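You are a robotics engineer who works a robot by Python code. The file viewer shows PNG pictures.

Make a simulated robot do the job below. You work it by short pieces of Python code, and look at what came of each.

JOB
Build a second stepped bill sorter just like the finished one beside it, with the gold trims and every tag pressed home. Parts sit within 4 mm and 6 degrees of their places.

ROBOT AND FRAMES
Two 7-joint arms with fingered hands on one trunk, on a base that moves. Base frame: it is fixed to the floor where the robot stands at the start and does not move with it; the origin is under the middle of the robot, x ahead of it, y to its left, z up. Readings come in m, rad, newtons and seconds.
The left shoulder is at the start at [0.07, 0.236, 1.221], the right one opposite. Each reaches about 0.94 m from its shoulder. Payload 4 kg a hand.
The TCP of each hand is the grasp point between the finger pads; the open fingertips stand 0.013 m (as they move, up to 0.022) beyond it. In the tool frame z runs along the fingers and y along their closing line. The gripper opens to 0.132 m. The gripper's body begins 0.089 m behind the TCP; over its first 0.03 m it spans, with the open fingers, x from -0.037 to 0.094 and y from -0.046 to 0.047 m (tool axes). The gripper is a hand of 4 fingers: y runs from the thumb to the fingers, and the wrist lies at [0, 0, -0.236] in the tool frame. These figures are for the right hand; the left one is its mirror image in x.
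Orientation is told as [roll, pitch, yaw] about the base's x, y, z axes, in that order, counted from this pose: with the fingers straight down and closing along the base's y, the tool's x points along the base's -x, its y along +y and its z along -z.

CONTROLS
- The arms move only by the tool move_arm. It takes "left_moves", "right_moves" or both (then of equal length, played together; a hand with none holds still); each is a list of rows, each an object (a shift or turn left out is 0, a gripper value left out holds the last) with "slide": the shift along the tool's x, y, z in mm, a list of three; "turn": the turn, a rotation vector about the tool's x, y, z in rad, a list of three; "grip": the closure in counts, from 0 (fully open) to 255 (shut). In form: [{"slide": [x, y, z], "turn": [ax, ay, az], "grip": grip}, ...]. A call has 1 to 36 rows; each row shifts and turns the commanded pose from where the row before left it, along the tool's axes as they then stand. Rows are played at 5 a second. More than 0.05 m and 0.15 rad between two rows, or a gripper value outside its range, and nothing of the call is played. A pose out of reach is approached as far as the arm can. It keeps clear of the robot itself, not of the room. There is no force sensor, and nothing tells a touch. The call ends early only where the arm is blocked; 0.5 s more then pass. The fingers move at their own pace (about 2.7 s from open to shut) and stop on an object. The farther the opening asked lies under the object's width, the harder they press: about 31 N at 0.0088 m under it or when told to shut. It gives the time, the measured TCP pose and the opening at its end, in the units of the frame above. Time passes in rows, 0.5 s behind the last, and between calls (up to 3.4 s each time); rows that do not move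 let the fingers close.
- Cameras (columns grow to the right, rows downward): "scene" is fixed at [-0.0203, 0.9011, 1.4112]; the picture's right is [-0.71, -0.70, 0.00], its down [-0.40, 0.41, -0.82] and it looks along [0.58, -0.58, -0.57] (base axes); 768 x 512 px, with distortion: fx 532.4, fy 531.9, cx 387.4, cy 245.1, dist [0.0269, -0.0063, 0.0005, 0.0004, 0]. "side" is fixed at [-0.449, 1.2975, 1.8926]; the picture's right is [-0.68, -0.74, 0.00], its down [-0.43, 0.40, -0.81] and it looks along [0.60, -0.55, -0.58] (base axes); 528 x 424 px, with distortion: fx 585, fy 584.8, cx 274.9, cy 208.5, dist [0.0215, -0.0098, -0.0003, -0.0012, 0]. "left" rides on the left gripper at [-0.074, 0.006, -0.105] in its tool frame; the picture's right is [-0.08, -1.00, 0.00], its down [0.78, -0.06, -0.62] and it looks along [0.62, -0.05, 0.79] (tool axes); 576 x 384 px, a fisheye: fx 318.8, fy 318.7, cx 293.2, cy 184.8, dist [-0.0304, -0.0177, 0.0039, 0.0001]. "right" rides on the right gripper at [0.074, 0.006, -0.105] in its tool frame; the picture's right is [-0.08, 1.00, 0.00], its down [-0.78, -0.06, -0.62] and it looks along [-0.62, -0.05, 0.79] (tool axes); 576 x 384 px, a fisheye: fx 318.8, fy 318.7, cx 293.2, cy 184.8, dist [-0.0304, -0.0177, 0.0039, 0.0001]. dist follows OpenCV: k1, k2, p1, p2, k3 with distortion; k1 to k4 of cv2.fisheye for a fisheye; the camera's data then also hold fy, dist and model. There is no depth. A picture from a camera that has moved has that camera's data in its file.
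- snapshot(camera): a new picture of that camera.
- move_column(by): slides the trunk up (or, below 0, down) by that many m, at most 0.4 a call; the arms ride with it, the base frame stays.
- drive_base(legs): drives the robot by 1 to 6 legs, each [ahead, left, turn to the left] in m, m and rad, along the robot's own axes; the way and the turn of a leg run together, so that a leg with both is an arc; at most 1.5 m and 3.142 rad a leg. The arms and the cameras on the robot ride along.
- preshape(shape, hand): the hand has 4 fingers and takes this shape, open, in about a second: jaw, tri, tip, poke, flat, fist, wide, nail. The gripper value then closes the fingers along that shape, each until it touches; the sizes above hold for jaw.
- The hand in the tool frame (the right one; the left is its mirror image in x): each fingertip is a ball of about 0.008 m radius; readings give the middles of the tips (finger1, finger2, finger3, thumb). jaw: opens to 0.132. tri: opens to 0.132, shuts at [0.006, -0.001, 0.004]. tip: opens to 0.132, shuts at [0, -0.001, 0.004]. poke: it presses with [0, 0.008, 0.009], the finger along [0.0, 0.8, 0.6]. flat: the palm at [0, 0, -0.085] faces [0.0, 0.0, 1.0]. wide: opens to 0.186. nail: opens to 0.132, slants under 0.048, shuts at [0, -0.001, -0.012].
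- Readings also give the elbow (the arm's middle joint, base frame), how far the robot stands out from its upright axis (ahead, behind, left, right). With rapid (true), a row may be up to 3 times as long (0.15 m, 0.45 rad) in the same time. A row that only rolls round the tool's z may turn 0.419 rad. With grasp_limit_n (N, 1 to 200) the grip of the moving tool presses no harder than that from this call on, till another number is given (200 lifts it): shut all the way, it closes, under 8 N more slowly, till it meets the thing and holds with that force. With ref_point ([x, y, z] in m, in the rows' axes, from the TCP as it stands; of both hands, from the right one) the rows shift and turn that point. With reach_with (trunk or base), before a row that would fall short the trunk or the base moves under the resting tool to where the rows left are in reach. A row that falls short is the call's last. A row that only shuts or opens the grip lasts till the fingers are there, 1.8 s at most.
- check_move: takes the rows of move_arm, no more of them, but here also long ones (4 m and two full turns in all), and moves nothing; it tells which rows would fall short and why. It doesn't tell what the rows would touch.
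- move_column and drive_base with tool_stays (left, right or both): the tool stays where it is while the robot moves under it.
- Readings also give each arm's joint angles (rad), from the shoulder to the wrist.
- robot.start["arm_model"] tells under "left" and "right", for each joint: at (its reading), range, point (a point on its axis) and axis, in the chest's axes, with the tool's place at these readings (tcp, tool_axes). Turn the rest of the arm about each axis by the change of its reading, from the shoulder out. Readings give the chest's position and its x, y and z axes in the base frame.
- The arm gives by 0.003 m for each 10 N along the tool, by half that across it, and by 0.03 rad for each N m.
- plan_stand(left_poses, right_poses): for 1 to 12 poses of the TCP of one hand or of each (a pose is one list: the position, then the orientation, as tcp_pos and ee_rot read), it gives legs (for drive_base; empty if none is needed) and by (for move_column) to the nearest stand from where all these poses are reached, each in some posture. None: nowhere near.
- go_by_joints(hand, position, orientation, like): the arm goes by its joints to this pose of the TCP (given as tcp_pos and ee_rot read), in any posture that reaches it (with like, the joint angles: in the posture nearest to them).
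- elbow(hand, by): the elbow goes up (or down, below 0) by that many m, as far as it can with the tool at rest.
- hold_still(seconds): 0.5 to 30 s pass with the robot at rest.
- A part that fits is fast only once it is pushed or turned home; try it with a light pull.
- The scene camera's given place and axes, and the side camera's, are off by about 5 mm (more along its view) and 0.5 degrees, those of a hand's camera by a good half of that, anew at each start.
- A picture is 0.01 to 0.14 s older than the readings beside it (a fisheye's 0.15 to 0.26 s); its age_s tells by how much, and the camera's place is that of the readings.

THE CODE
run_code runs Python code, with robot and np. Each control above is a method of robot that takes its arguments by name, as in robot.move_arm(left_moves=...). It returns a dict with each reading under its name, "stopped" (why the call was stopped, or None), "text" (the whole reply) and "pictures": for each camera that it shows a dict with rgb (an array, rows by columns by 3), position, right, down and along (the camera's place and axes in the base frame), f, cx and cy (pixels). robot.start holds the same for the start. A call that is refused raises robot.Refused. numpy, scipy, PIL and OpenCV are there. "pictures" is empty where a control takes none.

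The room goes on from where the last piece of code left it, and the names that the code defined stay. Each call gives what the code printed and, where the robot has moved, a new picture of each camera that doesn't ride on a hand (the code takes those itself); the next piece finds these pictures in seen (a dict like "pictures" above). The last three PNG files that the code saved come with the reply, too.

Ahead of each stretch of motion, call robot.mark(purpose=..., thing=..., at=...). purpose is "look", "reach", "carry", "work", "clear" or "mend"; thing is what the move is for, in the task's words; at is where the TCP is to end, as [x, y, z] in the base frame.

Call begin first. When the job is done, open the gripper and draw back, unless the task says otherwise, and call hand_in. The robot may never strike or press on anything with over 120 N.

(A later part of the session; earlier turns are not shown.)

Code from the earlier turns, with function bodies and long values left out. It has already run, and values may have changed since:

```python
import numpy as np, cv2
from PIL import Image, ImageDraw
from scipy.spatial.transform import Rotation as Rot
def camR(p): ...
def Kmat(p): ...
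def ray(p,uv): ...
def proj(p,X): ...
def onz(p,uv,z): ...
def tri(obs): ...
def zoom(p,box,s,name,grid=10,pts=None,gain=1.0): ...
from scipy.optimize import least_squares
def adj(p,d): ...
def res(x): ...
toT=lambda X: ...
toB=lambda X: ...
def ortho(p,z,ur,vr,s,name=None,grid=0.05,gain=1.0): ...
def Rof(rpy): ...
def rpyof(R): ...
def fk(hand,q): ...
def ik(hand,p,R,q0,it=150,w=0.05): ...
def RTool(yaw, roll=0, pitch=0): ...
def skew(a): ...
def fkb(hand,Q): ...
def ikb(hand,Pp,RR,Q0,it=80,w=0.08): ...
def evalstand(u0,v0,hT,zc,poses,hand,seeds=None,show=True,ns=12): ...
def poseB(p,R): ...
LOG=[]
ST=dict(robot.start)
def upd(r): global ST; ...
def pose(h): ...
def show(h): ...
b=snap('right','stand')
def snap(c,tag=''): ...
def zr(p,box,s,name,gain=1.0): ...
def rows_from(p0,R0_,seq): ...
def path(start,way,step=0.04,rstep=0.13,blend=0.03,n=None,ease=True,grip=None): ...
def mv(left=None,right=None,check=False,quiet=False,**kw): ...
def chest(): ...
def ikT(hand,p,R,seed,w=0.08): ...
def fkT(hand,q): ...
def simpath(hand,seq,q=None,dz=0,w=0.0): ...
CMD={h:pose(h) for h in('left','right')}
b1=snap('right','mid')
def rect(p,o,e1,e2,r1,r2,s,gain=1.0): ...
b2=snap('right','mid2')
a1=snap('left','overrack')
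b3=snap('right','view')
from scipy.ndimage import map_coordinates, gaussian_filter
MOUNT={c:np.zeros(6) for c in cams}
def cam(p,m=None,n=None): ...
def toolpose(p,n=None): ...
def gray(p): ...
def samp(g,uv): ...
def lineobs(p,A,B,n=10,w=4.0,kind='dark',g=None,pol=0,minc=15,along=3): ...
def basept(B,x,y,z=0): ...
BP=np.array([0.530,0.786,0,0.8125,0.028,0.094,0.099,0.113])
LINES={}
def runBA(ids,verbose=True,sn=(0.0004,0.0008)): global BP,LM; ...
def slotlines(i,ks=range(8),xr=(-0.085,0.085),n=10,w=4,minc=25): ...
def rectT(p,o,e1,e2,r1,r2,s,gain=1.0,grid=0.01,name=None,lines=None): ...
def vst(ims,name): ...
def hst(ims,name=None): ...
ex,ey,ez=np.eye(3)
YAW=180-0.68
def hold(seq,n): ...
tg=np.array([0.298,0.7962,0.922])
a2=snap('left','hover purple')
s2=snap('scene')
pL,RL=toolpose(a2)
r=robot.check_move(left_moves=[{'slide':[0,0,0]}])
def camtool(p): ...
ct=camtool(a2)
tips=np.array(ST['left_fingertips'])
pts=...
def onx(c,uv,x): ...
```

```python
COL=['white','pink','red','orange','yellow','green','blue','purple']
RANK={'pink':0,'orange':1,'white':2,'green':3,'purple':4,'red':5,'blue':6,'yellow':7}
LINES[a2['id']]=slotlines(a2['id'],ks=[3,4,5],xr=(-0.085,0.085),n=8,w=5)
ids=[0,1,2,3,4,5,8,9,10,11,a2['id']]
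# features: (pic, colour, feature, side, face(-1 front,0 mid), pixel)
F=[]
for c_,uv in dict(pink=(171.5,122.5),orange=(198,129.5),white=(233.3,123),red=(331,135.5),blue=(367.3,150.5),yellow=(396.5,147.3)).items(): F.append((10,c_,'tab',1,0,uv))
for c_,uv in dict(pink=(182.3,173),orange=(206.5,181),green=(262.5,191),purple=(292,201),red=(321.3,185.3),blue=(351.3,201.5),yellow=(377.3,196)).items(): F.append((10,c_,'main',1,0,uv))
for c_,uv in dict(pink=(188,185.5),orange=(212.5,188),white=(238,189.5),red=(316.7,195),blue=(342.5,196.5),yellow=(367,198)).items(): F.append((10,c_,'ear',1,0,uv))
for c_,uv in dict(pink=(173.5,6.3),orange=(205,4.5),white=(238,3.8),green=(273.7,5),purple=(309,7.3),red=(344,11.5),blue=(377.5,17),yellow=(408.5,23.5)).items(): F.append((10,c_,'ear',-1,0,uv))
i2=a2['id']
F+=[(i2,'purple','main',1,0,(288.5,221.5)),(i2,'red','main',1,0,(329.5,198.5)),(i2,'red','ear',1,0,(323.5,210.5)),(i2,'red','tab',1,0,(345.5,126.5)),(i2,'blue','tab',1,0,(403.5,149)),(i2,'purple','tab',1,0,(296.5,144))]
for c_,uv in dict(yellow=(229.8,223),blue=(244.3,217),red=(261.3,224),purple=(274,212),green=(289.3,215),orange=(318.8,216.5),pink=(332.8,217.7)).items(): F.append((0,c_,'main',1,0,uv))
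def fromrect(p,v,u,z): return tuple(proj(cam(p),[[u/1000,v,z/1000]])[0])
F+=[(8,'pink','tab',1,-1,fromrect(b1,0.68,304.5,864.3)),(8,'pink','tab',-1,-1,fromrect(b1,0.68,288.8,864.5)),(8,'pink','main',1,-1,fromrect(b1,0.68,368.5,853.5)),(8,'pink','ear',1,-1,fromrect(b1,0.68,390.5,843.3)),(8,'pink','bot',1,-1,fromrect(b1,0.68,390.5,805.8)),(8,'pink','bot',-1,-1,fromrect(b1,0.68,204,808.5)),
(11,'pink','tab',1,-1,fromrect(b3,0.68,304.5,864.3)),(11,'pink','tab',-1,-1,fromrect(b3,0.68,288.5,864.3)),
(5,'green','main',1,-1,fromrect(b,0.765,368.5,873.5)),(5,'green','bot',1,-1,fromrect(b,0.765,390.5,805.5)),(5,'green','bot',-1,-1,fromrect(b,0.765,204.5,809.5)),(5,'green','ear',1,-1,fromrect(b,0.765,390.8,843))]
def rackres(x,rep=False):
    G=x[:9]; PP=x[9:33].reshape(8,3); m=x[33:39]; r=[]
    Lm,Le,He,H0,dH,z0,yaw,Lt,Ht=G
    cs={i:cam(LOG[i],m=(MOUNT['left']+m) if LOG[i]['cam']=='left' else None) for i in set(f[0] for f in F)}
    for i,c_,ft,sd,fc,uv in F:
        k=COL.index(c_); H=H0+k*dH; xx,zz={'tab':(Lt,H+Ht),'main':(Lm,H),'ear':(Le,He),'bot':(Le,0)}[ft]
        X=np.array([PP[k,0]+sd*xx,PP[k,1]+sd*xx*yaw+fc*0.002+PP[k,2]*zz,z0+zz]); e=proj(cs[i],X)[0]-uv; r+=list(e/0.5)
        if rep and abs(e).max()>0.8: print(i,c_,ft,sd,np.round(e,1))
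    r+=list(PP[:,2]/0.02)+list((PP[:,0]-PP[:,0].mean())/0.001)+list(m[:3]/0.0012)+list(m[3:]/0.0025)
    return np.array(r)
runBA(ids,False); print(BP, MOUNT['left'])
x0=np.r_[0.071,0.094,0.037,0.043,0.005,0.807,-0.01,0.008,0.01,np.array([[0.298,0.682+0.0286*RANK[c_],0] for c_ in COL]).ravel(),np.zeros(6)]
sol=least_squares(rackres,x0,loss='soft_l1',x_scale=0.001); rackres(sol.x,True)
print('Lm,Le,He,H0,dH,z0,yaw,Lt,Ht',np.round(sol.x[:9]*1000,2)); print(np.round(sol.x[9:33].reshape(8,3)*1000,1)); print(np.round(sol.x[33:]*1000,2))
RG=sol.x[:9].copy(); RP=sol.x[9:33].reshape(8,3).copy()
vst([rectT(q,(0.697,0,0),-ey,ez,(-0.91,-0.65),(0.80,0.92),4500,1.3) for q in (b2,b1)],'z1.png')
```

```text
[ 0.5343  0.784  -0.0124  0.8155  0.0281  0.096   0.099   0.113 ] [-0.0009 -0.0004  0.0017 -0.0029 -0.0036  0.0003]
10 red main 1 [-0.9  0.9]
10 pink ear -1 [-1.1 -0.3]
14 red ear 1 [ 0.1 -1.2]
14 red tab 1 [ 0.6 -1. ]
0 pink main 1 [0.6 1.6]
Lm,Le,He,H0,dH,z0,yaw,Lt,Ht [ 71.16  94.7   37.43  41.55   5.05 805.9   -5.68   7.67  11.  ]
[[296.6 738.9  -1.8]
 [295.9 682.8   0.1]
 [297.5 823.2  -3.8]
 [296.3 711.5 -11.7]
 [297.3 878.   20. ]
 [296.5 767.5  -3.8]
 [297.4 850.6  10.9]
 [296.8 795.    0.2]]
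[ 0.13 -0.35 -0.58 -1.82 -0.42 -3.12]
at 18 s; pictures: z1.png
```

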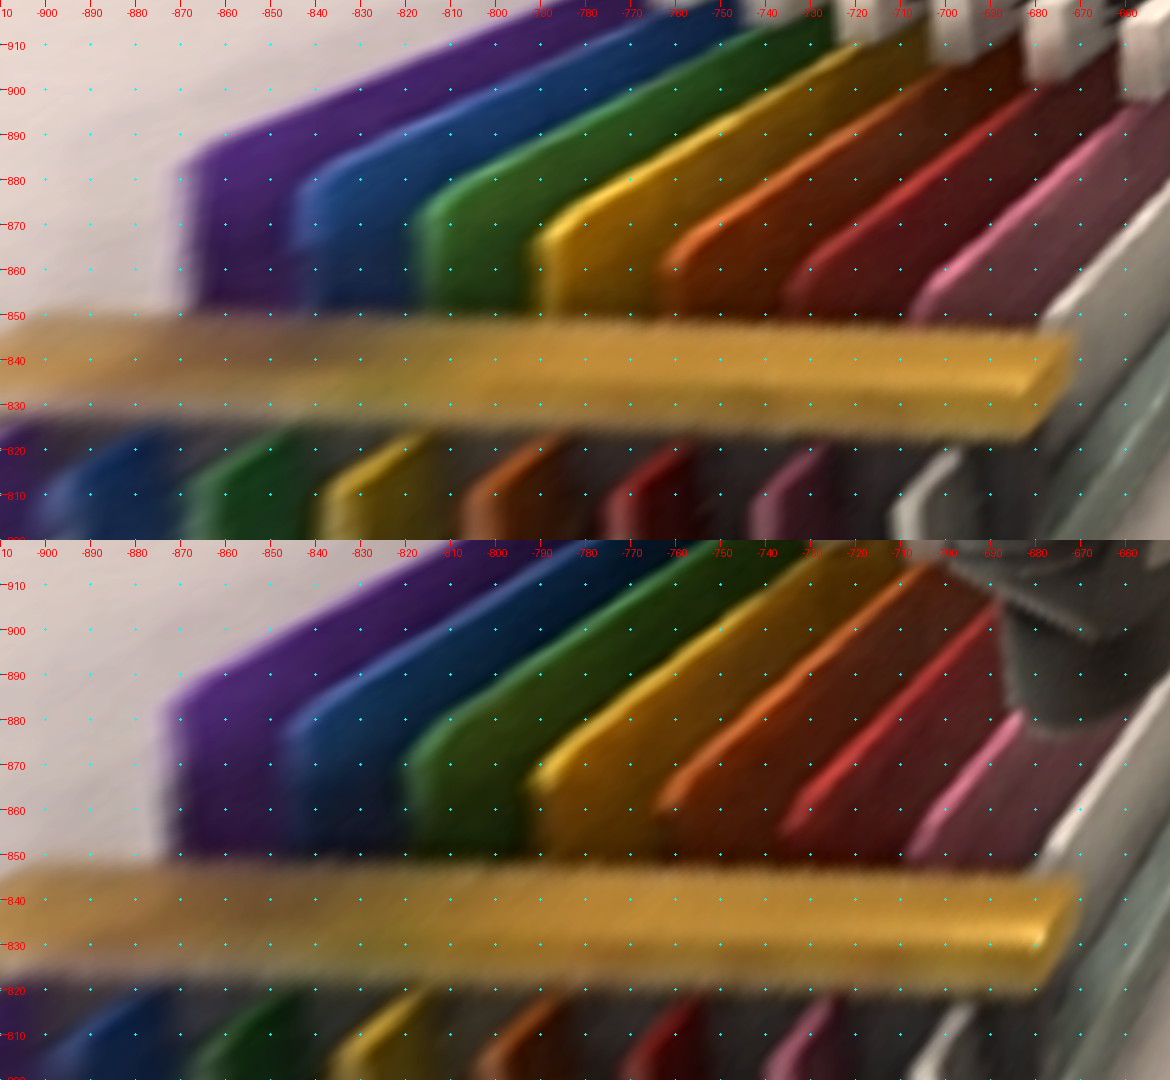

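```python
ZT=lambda c_: 0.806+0.0417+0.00505*COL.index(c_)
RV={'white':0.7388,'pink':0.6828,'red':0.823,'orange':0.7108,'yellow':0.8792,'green':0.7672,'blue':0.8514,'purple':0.795}
OFF=0.042
g=np.array([0.297-OFF,RV['blue']+0.0002-0.0010,ZT('blue')-0.003]); Rg=RTool(180-0.4)
robot.mark(purpose='reach',thing='blue divider',at=list(toB(g)))
seq=path(CMD['left'],[(g+[0,0,0.040],Rg),(g+[0,0,0.018],Rg)],step=0.022,blend=0.015,grip=235)+[[g+[0,0,0.008],Rg,None],[g+[0,0,0.002],Rg,None],[g,Rg,None]]
mv(left=seq); print(ST['left_fingertips'])
a3=snap('left','blue pregrasp'); zoom(a3,(0,0,576,384),2,'z1.png',grid=50)
```

```text
left T [0.2559 0.8507 0.8737] rpyT [  0.23   0.06 179.33] gap 0.0107 q [1.801, 0.99, -2.182, 1.604, -1.15, 0.112, -0.539] elb [0.06 0.67 1.3 ]
   err mm [ 0.9  0.1 -1.3] deg [-0.23 -0.06 -0.27] rows 9 t 20.1
[[-0.0232, 0.0127, 0.0045], [0.0001, 0.0132, 0.0049], [0.0232, 0.013, 0.0046], [0.0002, -0.0154, 0.003]]
at 20 s; pictures: scene, side, z1.png
```

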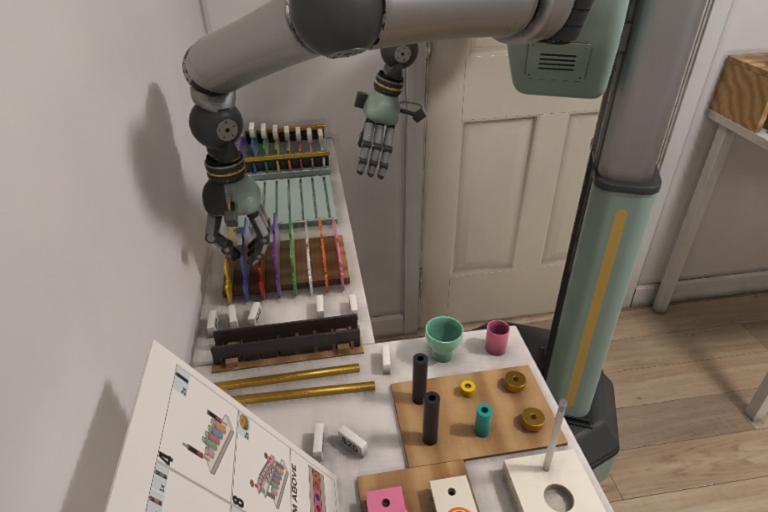

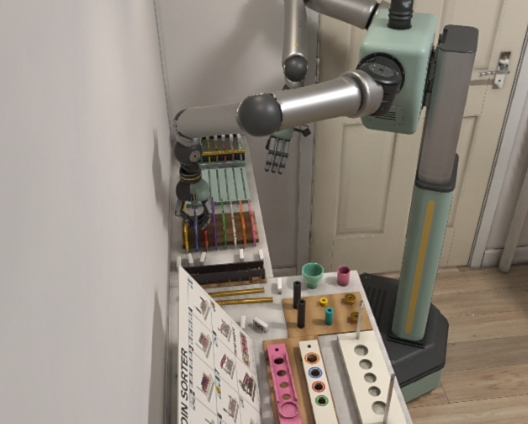

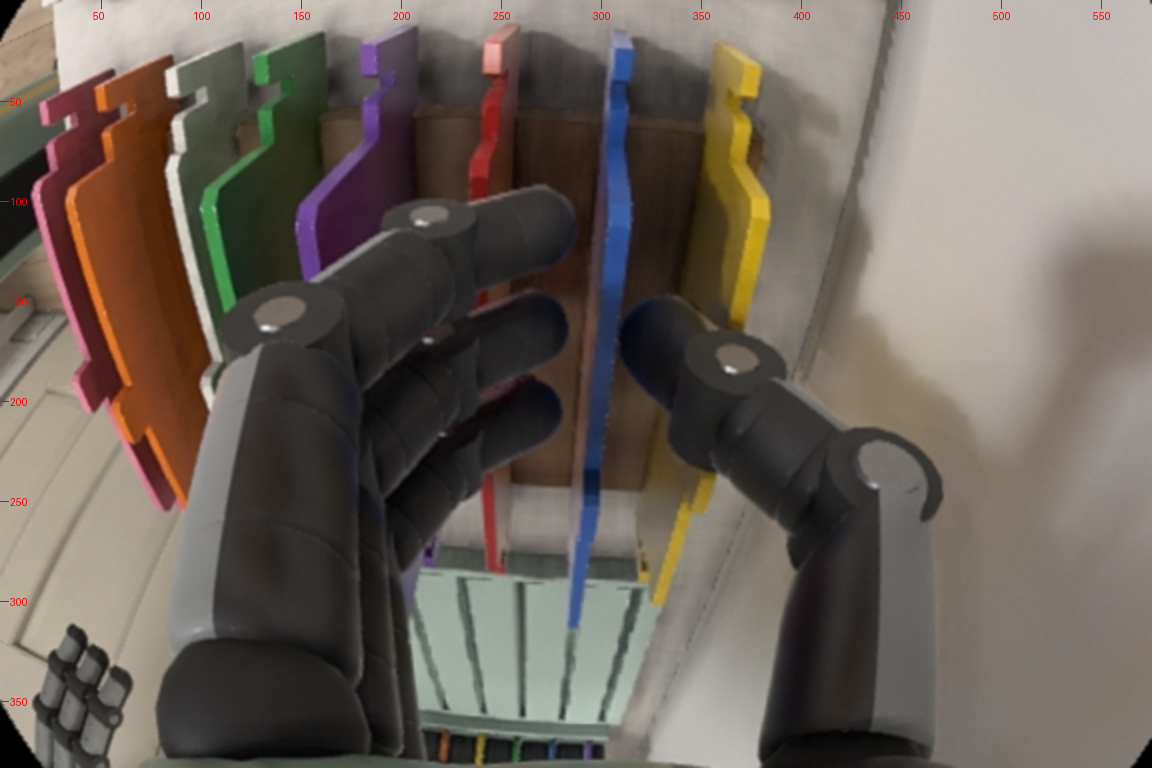

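```python
g=g+[0,0.0017,0]
mv(left=[[g,Rg,None],[g,Rg,255]],grasp_limit_n=20); print(ST['left_fingertips'])
a4=snap('left','blue gripped')
robot.mark(purpose='carry',thing='blue divider',at=list(toB([BP[0]-OFF,0.853,g[2]])))
mv(left=[[g+[0,0,0.004],Rg,None],[g+[0,0,0.012],Rg,None],[g+[0,0,0.022],Rg,None]]); print(ST['left_fingertips'])
```

```text
left T [0.2545 0.851  0.8743] rpyT [  0.29   0.06 179.44] gap 0.0014 q [1.801, 0.988, -2.18, 1.599, -1.152, 0.115, -0.543] elb [0.06 0.67 1.3 ]
   err mm [-0.5 -1.3 -0.7] deg [-0.29 -0.05 -0.16] rows 2 t 21.6
[[-0.0228, 0.0071, 0.005], [0.0004, 0.0065, 0.0051], [0.023, 0.0068, 0.0047], [0.0002, -0.0086, 0.003]]
left T [0.2556 0.8509 0.896 ] rpyT [  0.23   0.06 179.44] gap 0.0015 q [1.843, 1.002, -2.164, 1.62, -1.203, 0.127, -0.541] elb [0.06 0.67 1.31]
   err mm [ 0.6 -1.4 -1. ] deg [-0.23 -0.06 -0.16] rows 3 t 22.7
[[-0.0221, 0.0074, 0.0042], [0.0004, 0.0065, 0.0051], [0.0228, 0.007, 0.0052], [0.0002, -0.0086, 0.003]]
at 23 s; pictures: scene, side
```

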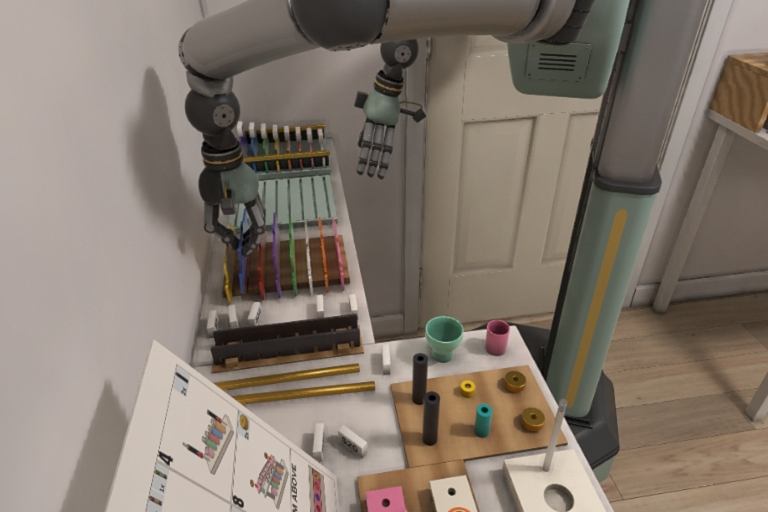

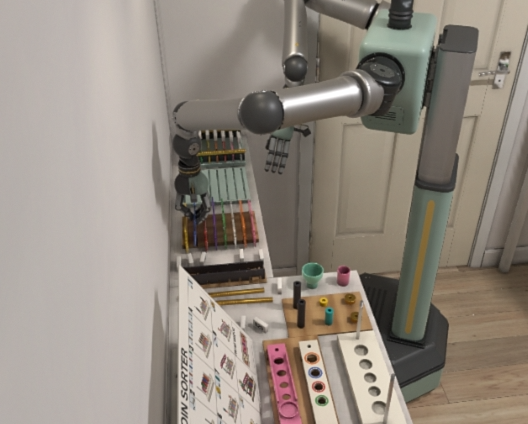

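```python
a5=snap('left','blue lifted'); s5=snap('scene'); b5=snap('right')
hst([zoom(a4,(240,0,380,330),4,'t.png'),zoom(a5,(240,0,380,330),4,'t.png')],'z1.png')
pL,RL=toolpose(a5); print(pL,np.degrees(rpyof(RL)))
rectT(s5,pL,-ey,ez,(-0.10,0.12),(-0.14,0.12),4500,1.3,name='z2.png')
```

```text
[0.2537 0.8516 0.8965] [  0.1346  -0.05   179.4201]
at 23 s; pictures: t.png, z1.png, z2.png
```

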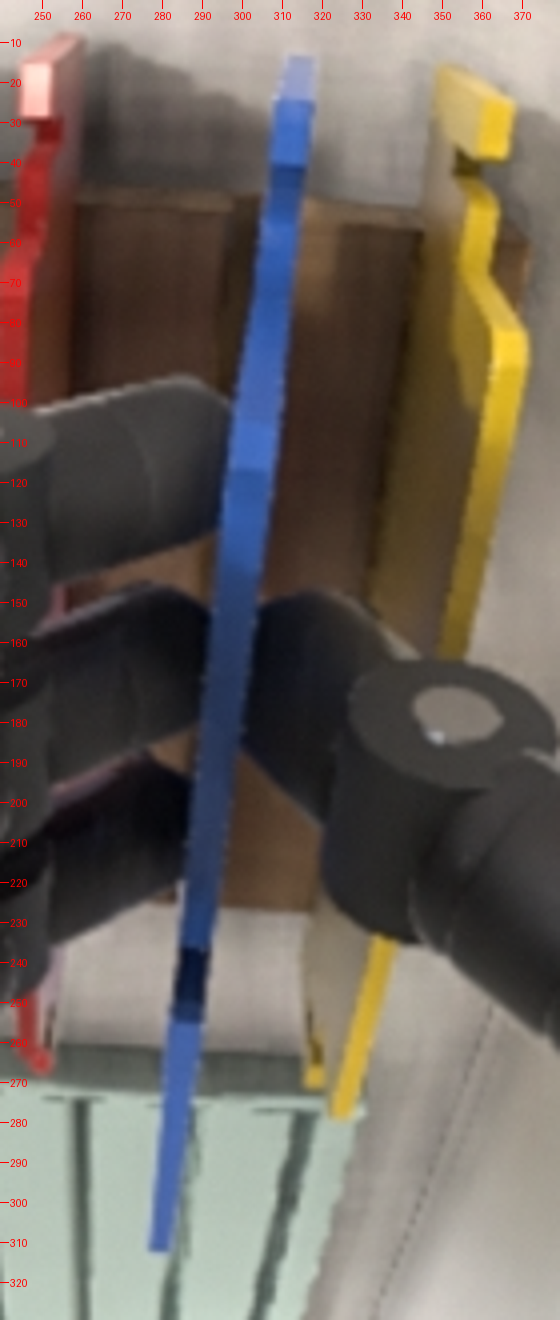

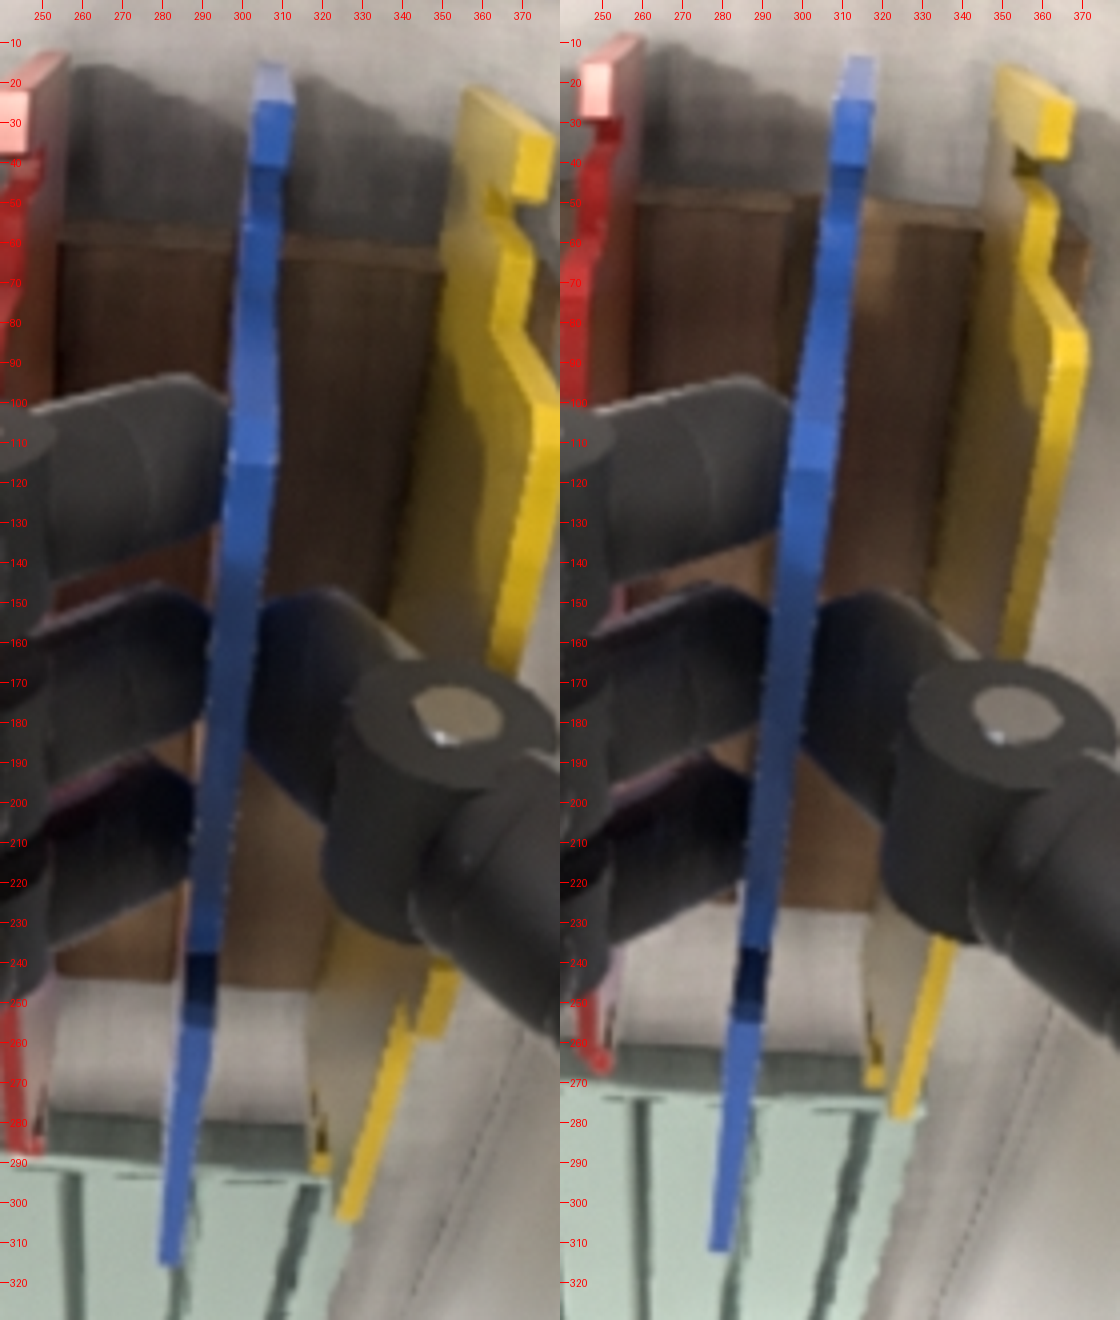

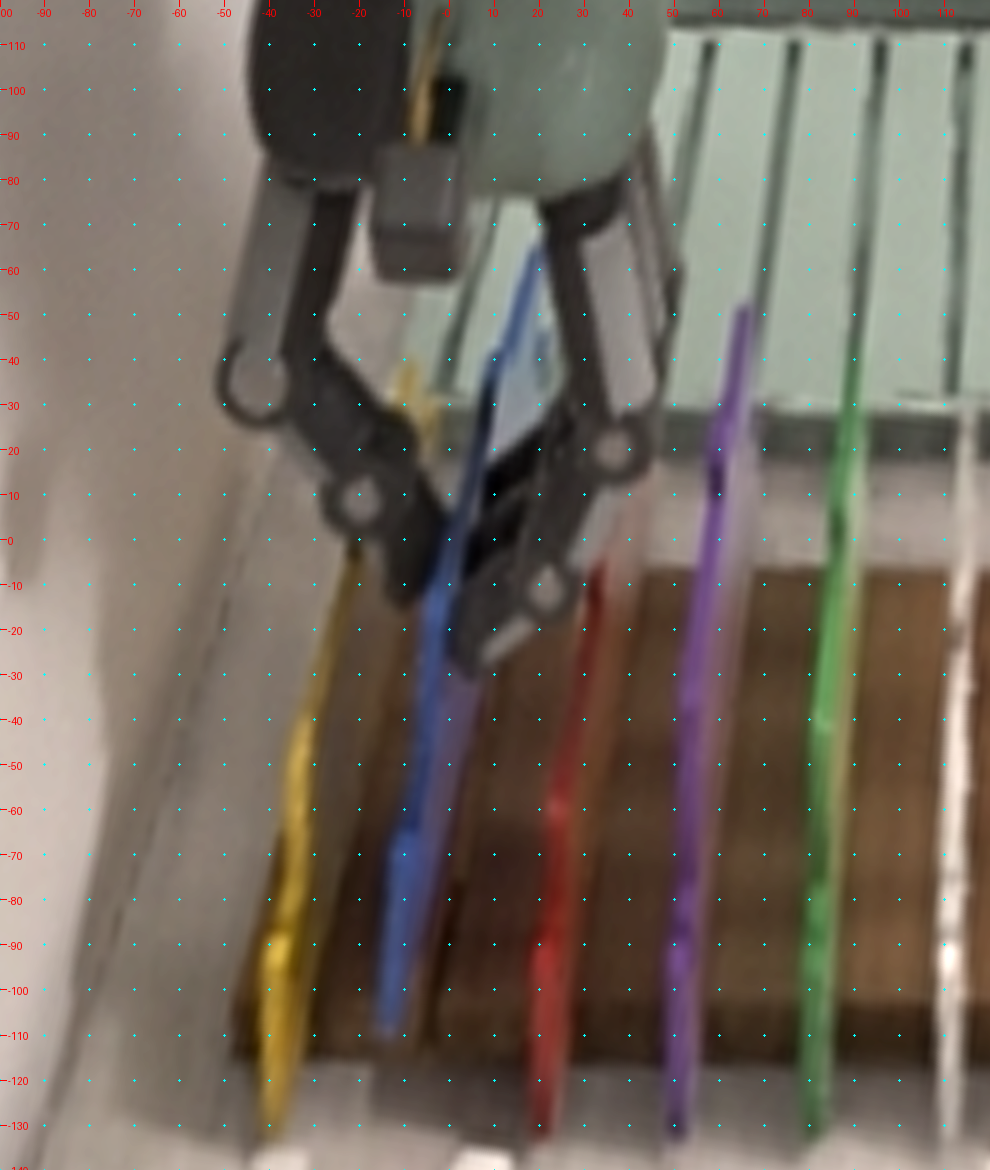

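```python
DIM=dict(Le=0.0947,Lm=0.0712,He=0.0374,Lt=0.008,Ht=0.0105,t=0.004,s0=0.081,s1=0.086)
HH=lambda c_: 0.0417+0.00505*COL.index(c_)
def rgbf(p):
    if '_f' not in p: p['_f']=p['rgb'].astype(np.float32)
    return p['_f']
def sampc(p,uv):
    sh=uv.shape[:-1]; u_=uv.reshape(-1,2); f=rgbf(p)
    return np.stack([map_coordinates(f[...,k],[u_[:,1],u_[:,0]],order=1,mode='nearest') for k in range(3)],-1).reshape(sh+(3,))
def edge_samples(edges):
    X=[];Tn=[];E=[]
    for j,(A,B,n) in enumerate(edges):
        A=np.array(A,float);B=np.array(B,float)
        for f in (np.arange(n)+.5)/n: X.append(A+(B-A)*f); Tn.append((B-A)/np.linalg.norm(B-A)); E.append(j)
    return np.array(X),np.array(Tn),np.array(E)
def profiles(p,c,X,Tn,w,along=1.5):
    uv=proj(c,X); t=proj(c,X+Tn*0.0005)-uv; t/=np.linalg.norm(t,axis=1)[:,None]; nn=np.c_[-t[:,1],t[:,0]]
    xs=np.arange(-w-1,w+1.01,0.25); al=np.linspace(-along,along,3)
    pr=sampc(p,uv[:,None,None]+xs[None,:,None,None]*nn[:,None,None]+al[None,None,:,None]*t[:,None,None]).mean(2)
    d=np.linalg.norm(np.gradient(gaussian_filter(pr,(0,1.5,0)),0.25,axis=1),axis=2)
    H,W=p['rgb'].shape[:2]; ok=(uv[:,0]>3)&(uv[:,0]<W-4)&(uv[:,1]>2)&(uv[:,1]<H-3)
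    return uv,nn,xs,d,ok
def measure(p,c,X,Tn,w,ming=5,along=1.5):
    uv,nn,xs,d,ok=profiles(p,c,X,Tn,w,along); off=np.zeros(len(X)); gs=np.zeros(len(X))
    for j in range(len(X)):
        dd=d[j]*np.exp(-0.5*(xs/(w*1.0))**2); pk=[i for i in range(4,len(xs)-4) if d[j,i]>=d[j,i-1] and d[j,i]>=d[j,i+1]]
        if not pk: ok[j]=False; continue
        i=max(pk,key=lambda i:dd[i]); gs[j]=d[j,i]
        ww=np.maximum(d[j,i-4:i+5]-0.6*d[j,i],0); off[j]=ww@xs[i-4:i+5]/max(ww.sum(),1e-9)
    return uv+nn*off[:,None],nn,ok&(gs>ming),gs
def Tapply(T,X): return X@T[1].T+T[0]
def Tpert(T,d,piv=np.zeros(3)):
    R=T[1]@Rot.from_rotvec(d[3:6]).as_matrix(); return (T[0]+T[1]@piv-R@piv+T[1]@d[:3],R)
def Tmul(A,B): return (A[0]+A[1]@B[0],A[1]@B[1])
def Tinv(A): return (-A[1].T@A[0],A[1].T)
def fitobj(views,T0,sig,piv=np.zeros(3),ws=(3,2,1.5),verbose=True,d0=None):
    """views: list of (picture, camera in the frame of T0, edges, pixel sigma)"""
    S_=[edge_samples(v[2]) for v in views]; d=np.zeros(6) if d0 is None else np.array(d0,float); sig=np.array(sig,float)
    for w in ws:
        T=Tpert(T0,d,piv); M=[measure(v[0],v[1],Tapply(T,s[0]),s[1]@T[1].T,w) for v,s in zip(views,S_)]
        def res(d):
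            T=Tpert(T0,d,piv)
            return np.concatenate([(((proj(v[1],Tapply(T,s[0]))-m[0])*m[1]).sum(1)/v[3])[m[2]] for v,s,m in zip(views,S_,M)]+[d/sig])
        sol=least_squares(res,d,loss='cauchy',f_scale=1.5,x_scale=sig); d=sol.x
    T=Tpert(T0,d,piv); sd=np.sqrt(np.diag(np.linalg.inv(sol.jac.T@sol.jac)))
    if verbose:
        for v,s,m in zip(views,S_,M):
            e=((proj(v[1],Tapply(T,s[0]))-m[0])*m[1]).sum(1)
            print(' pic',v[0]['id'],'edge res',[round(float(e[m[2]&(s[2]==j)].mean()),1) if (m[2]&(s[2]==j)).any() else None for j in range(len(v[2]))],'rms',round(float(np.sqrt(np.mean(e[m[2]]**2))),2))
        print(' d',np.round(d[:3]*1000,2),np.round(np.degrees(d[3:]),2),'sd',np.round(sd[:3]*1000,2),np.round(np.degrees(sd[3:]),2))
    return T
def coarse(views,T0,grids,piv=np.zeros(3),d0=None):
    import itertools
    S_=[edge_samples(v[2]) for v in views]; G=[]
    for v in views:
        p=v[0]
        if '_gx' not in p:
            f=gaussian_filter(rgbf(p),(0.7,0.7,0)); p['_gy'],p['_gx']=np.gradient(f,axis=(0,1))
    best=(-1,None); keys=list(grids); base=np.zeros(6) if d0 is None else np.array(d0,float)
    NN=[]
    for v,s in zip(views,S_):
        T=Tpert(T0,base,piv); X=Tapply(T,s[0]); uv=proj(v[1],X); t=proj(v[1],X+s[1]@T[1].T*0.0005)-uv; t/=np.linalg.norm(t,axis=1)[:,None]; NN.append(np.c_[-t[:,1],t[:,0]])
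    for vals in itertools.product(*[grids[k] for k in keys]):
        d=base.copy(); d[keys]+=vals; T=Tpert(T0,d,piv); sc=0
        for v,s,nn in zip(views,S_,NN):
            uv=proj(v[1],Tapply(T,s[0])); H,W=v[0]['rgb'].shape[:2]
            x=np.clip(np.round(uv[:,0]).astype(int),0,W-1); y=np.clip(np.round(uv[:,1]).astype(int),0,H-1)
            sc+=np.sqrt(np.linalg.norm(v[0]['_gx'][y,x]*nn[:,:1]+v[0]['_gy'][y,x]*nn[:,1:],axis=1)).sum()
        if sc>best[0]: best=(sc,d)
    return best[1]
def overlay(p,c,T,edges,box,s,gain=1.0,rot=False):
    x0,y0,x1,y1=box
    I=Image.fromarray(np.clip(p['rgb']*gain,0,255).astype(np.uint8)).crop(box).resize(((x1-x0)*s,(y1-y0)*s),Image.BICUBIC); d=ImageDraw.Draw(I)
    for T_,ed in (zip(T,edges) if isinstance(T,list) else [(T,edges)]):
        for A,B,n in ed:
            uv=proj(c,Tapply(T_,np.linspace(A,B,8))); d.line([((u-x0+.5)*s,(v-y0+.5)*s) for u,v in uv],fill=(255,0,0))
    return I.rotate(180) if rot else I
def plate_inhand_edges(c_,lat=True,cross=True):
    D_=DIM; H=HH(c_); h=D_['t']/2; E=[]
    if lat:
        for y in(-h,h):
            E+=[((-D_['Le'],y,0.003),(-D_['Le'],y,D_['He']-0.003),4),((-D_['Le']+.001,y,D_['He']),(-D_['s1']-.001,y,D_['He']),4),((-D_['Lm']+.003,y,H),(-0.012,y,H),14),((0.03,y,H),(D_['Lm']-.003,y,H),8)]
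    if cross:
        k=0.001
        E+=[((-D_['Le'],-k,0),(-D_['Le'],k,0),2),((-D_['Le'],-k,D_['He']),(-D_['Le'],k,D_['He']),2),((-D_['s1'],-k,D_['He']),(-D_['s1'],k,D_['He']),2),((D_['Lm'],-k,H),(D_['Lm'],k,H),2),((-D_['Lt'],-k,H),(-D_['Lt'],k,H),2),((-D_['Lt'],-k,H+D_['Ht']),(-D_['Lt'],k,H+D_['Ht']),2)]
    return E
def inhand_prior(c_,roll=0):
    R=np.diag([1.,-1,-1]); T=(np.array([OFF,-0.001,HH(c_)-0.003]),R)
    return Tpert(T,np.array([0,0,0,np.radians(roll),0,0]),np.array([-OFF,0,HH(c_)-0.007]))
def fit_inhand(p,c_,T0=None,wide=True):
    ct=camtool(p); piv=np.array([-OFF,0,HH(c_)-0.007]); T0=inhand_prior(c_,3.5) if T0 is None else T0; d=None
    if wide:
        d=coarse([(p,ct,plate_inhand_edges(c_,True,False),1)],T0,{1:np.arange(-2,2.1,0.4)/1000,3:np.radians(np.arange(-6,6.1,0.6)),5:np.radians(np.arange(-1.2,1.21,0.4))},piv)
        d=coarse([(p,ct,plate_inhand_edges(c_,False,True),1)],T0,{0:np.arange(-3,3.1,0.5)/1000,2:np.arange(-3,3.1,0.75)/1000,4:np.radians(np.arange(-2,2.1,0.5))},piv,d)
    T=fitobj([(p,ct,plate_inhand_edges(c_),0.4)],T0,[0.003,0.003,0.003,0.1,0.03,0.03],piv,ws=(2,1.5,1.5),d0=d)
    print(' in hand: origin',np.round(T[0]*1000,1),'rot',np.round(np.degrees(Rot.from_matrix(np.diag([1.,-1,-1])@T[1]).as_rotvec()),2))
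    return T
T4=fit_inhand(a4,'blue'); T5=fit_inhand(a5,'blue')
for p,T in((a4,T4),(a5,T5)):
    W_=Tmul(toolpose(p),T); print(W_[0],np.degrees(Rot.from_matrix(W_[1]).as_rotvec()))
hst([overlay(p,camtool(p),T,plate_inhand_edges('blue'),(260,0,340,330),4,1.3) for p,T in((a4,T4),(a5,T5))],'z1.png')
```

```text
pic 18 edge res [-0.0, -0.1, -0.3, 0.1, -0.1, -0.0, 0.0, -0.2, None, -0.1, None, -0.0, 0.3, -0.2] rms 0.5
 d [ 0.64 -1.06  3.16] [-2.04  1.2   0.01] sd [0.14 0.03 0.23] [0.13 0.17 0.05]
 in hand: origin [41.3 -1.4 66.8] rot [1.46 1.2  0.05]
 pic 19 edge res [0.2, 0.0, -0.1, 0.2, 0.1, -0.4, 0.1, -0.3, 0.0, None, -0.0, -0.0, 0.3, -0.2] rms 0.33
 d [ 1.87 -1.16  2.05] [ 1.24  2.22 -0.72] sd [0.13 0.03 0.19] [0.12 0.14 0.05]
 in hand: origin [41.3 -4.7 68.4] rot [ 4.74  2.24 -0.65]
[0.2966 0.8516 0.8086] [ 1.1099  1.2574 -0.5503]
[0.295  0.8557 0.8281] [ 4.6171  2.266  -1.2385]
at 23 s; pictures: z1.png
```

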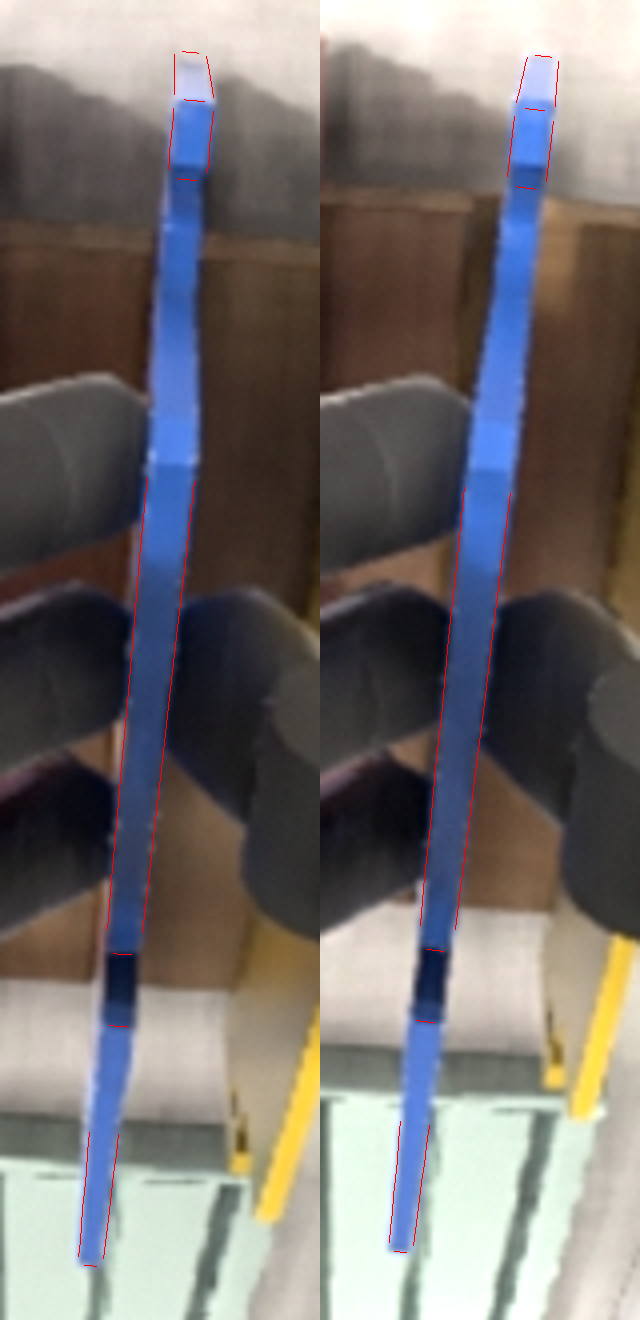

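```python
ims=[rectT(a3,(0,RV[c_]+sg*0.002,0),ex,ez,(0.195,0.255),(0.80,0.89),9000,1.3,grid=0.005) for c_,sg in(('white',1),('green',1),('purple',1))]
hst(ims,'z1.png')
zoom(a3,(10,5,400,150),4,'z2.png',gain=1.2)
```

```text
at 23 s; pictures: z1.png, z2.png
```

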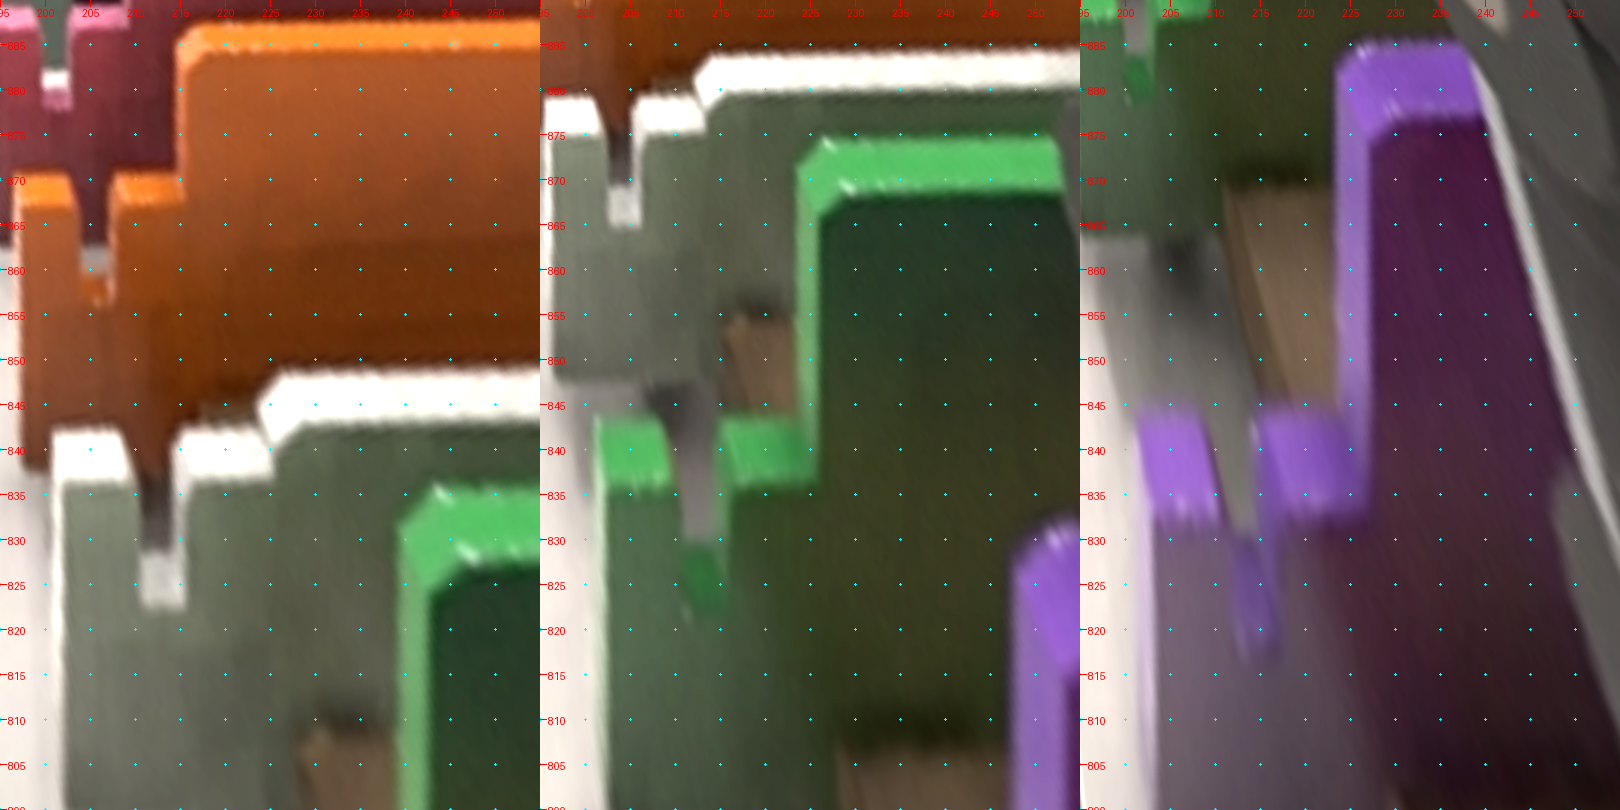

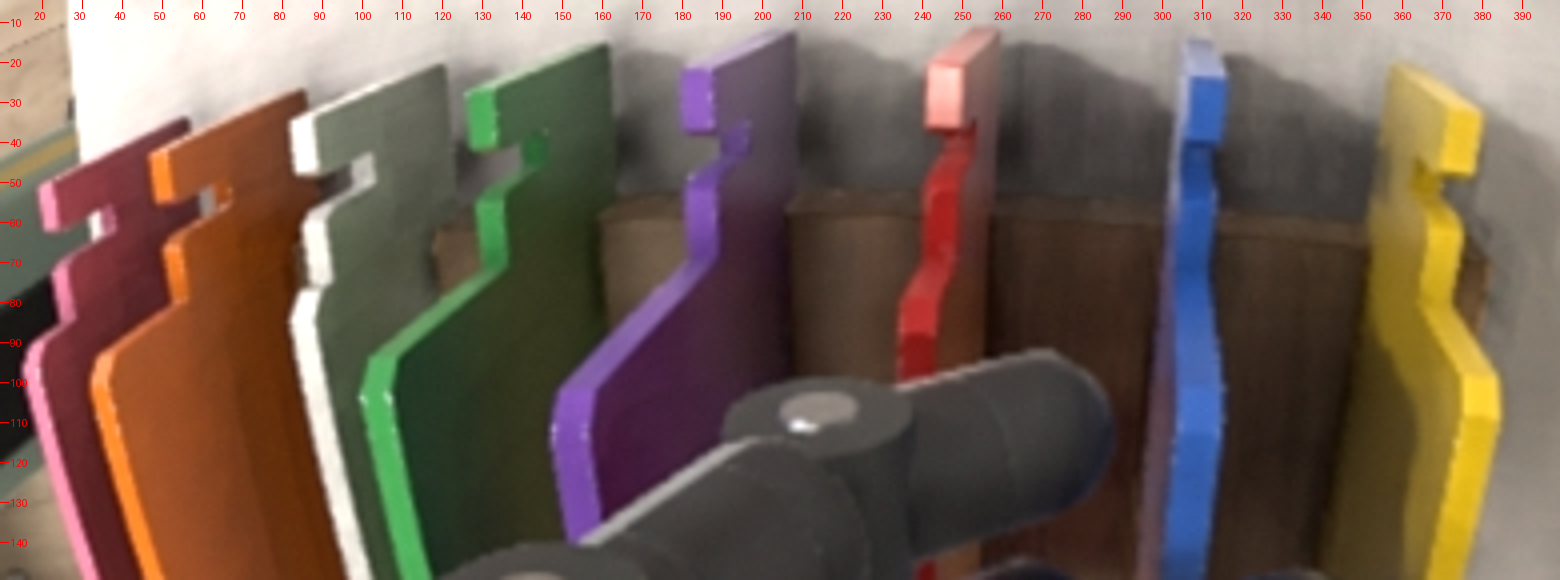

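```python
i3=a3['id']
for c_,uv in dict(pink=(56.5,34.3),orange=(86,27),white=(120.5,21),green=(161.3,15.3),purple=(208,12),red=(259,11.8)).items(): F.append((i3,c_,'bot',-1,1,uv))
for c_,uv in dict(pink=(23.8,50.5),orange=(52,42.7),white=(87.7,33.5),green=(133.3,26),purple=(187.3,21.5),red=(249.7,20.3)).items(): F.append((i3,c_,'ear',-1,1,uv))
for c_,uv in dict(pink=(24.3,62.3),orange=(52.8,54.5),white=(88.7,47.5),green=(133.7,41.3),purple=(188,37.5),red=(249.5,36.3)).items(): F.append((i3,c_,'slit',-1,1,uv))
F+=[(i3,'yellow','bot',-1,-1,(356,20.5)),(i3,'yellow','ear',-1,-1,(371.5,31)),(i3,'yellow','slit',-1,-1,(370.5,47.5)),(i3,'blue','bot',-1,0,(309,14.5)),(i3,'blue','ear',-1,0,(310.8,23.5)),(i3,'blue','slit',-1,0,(310.3,40))]
zoom(a3,(20,150,370,370),4,'z1.png',gain=1.3)
```

```text
at 23 s; pictures: z1.png
```

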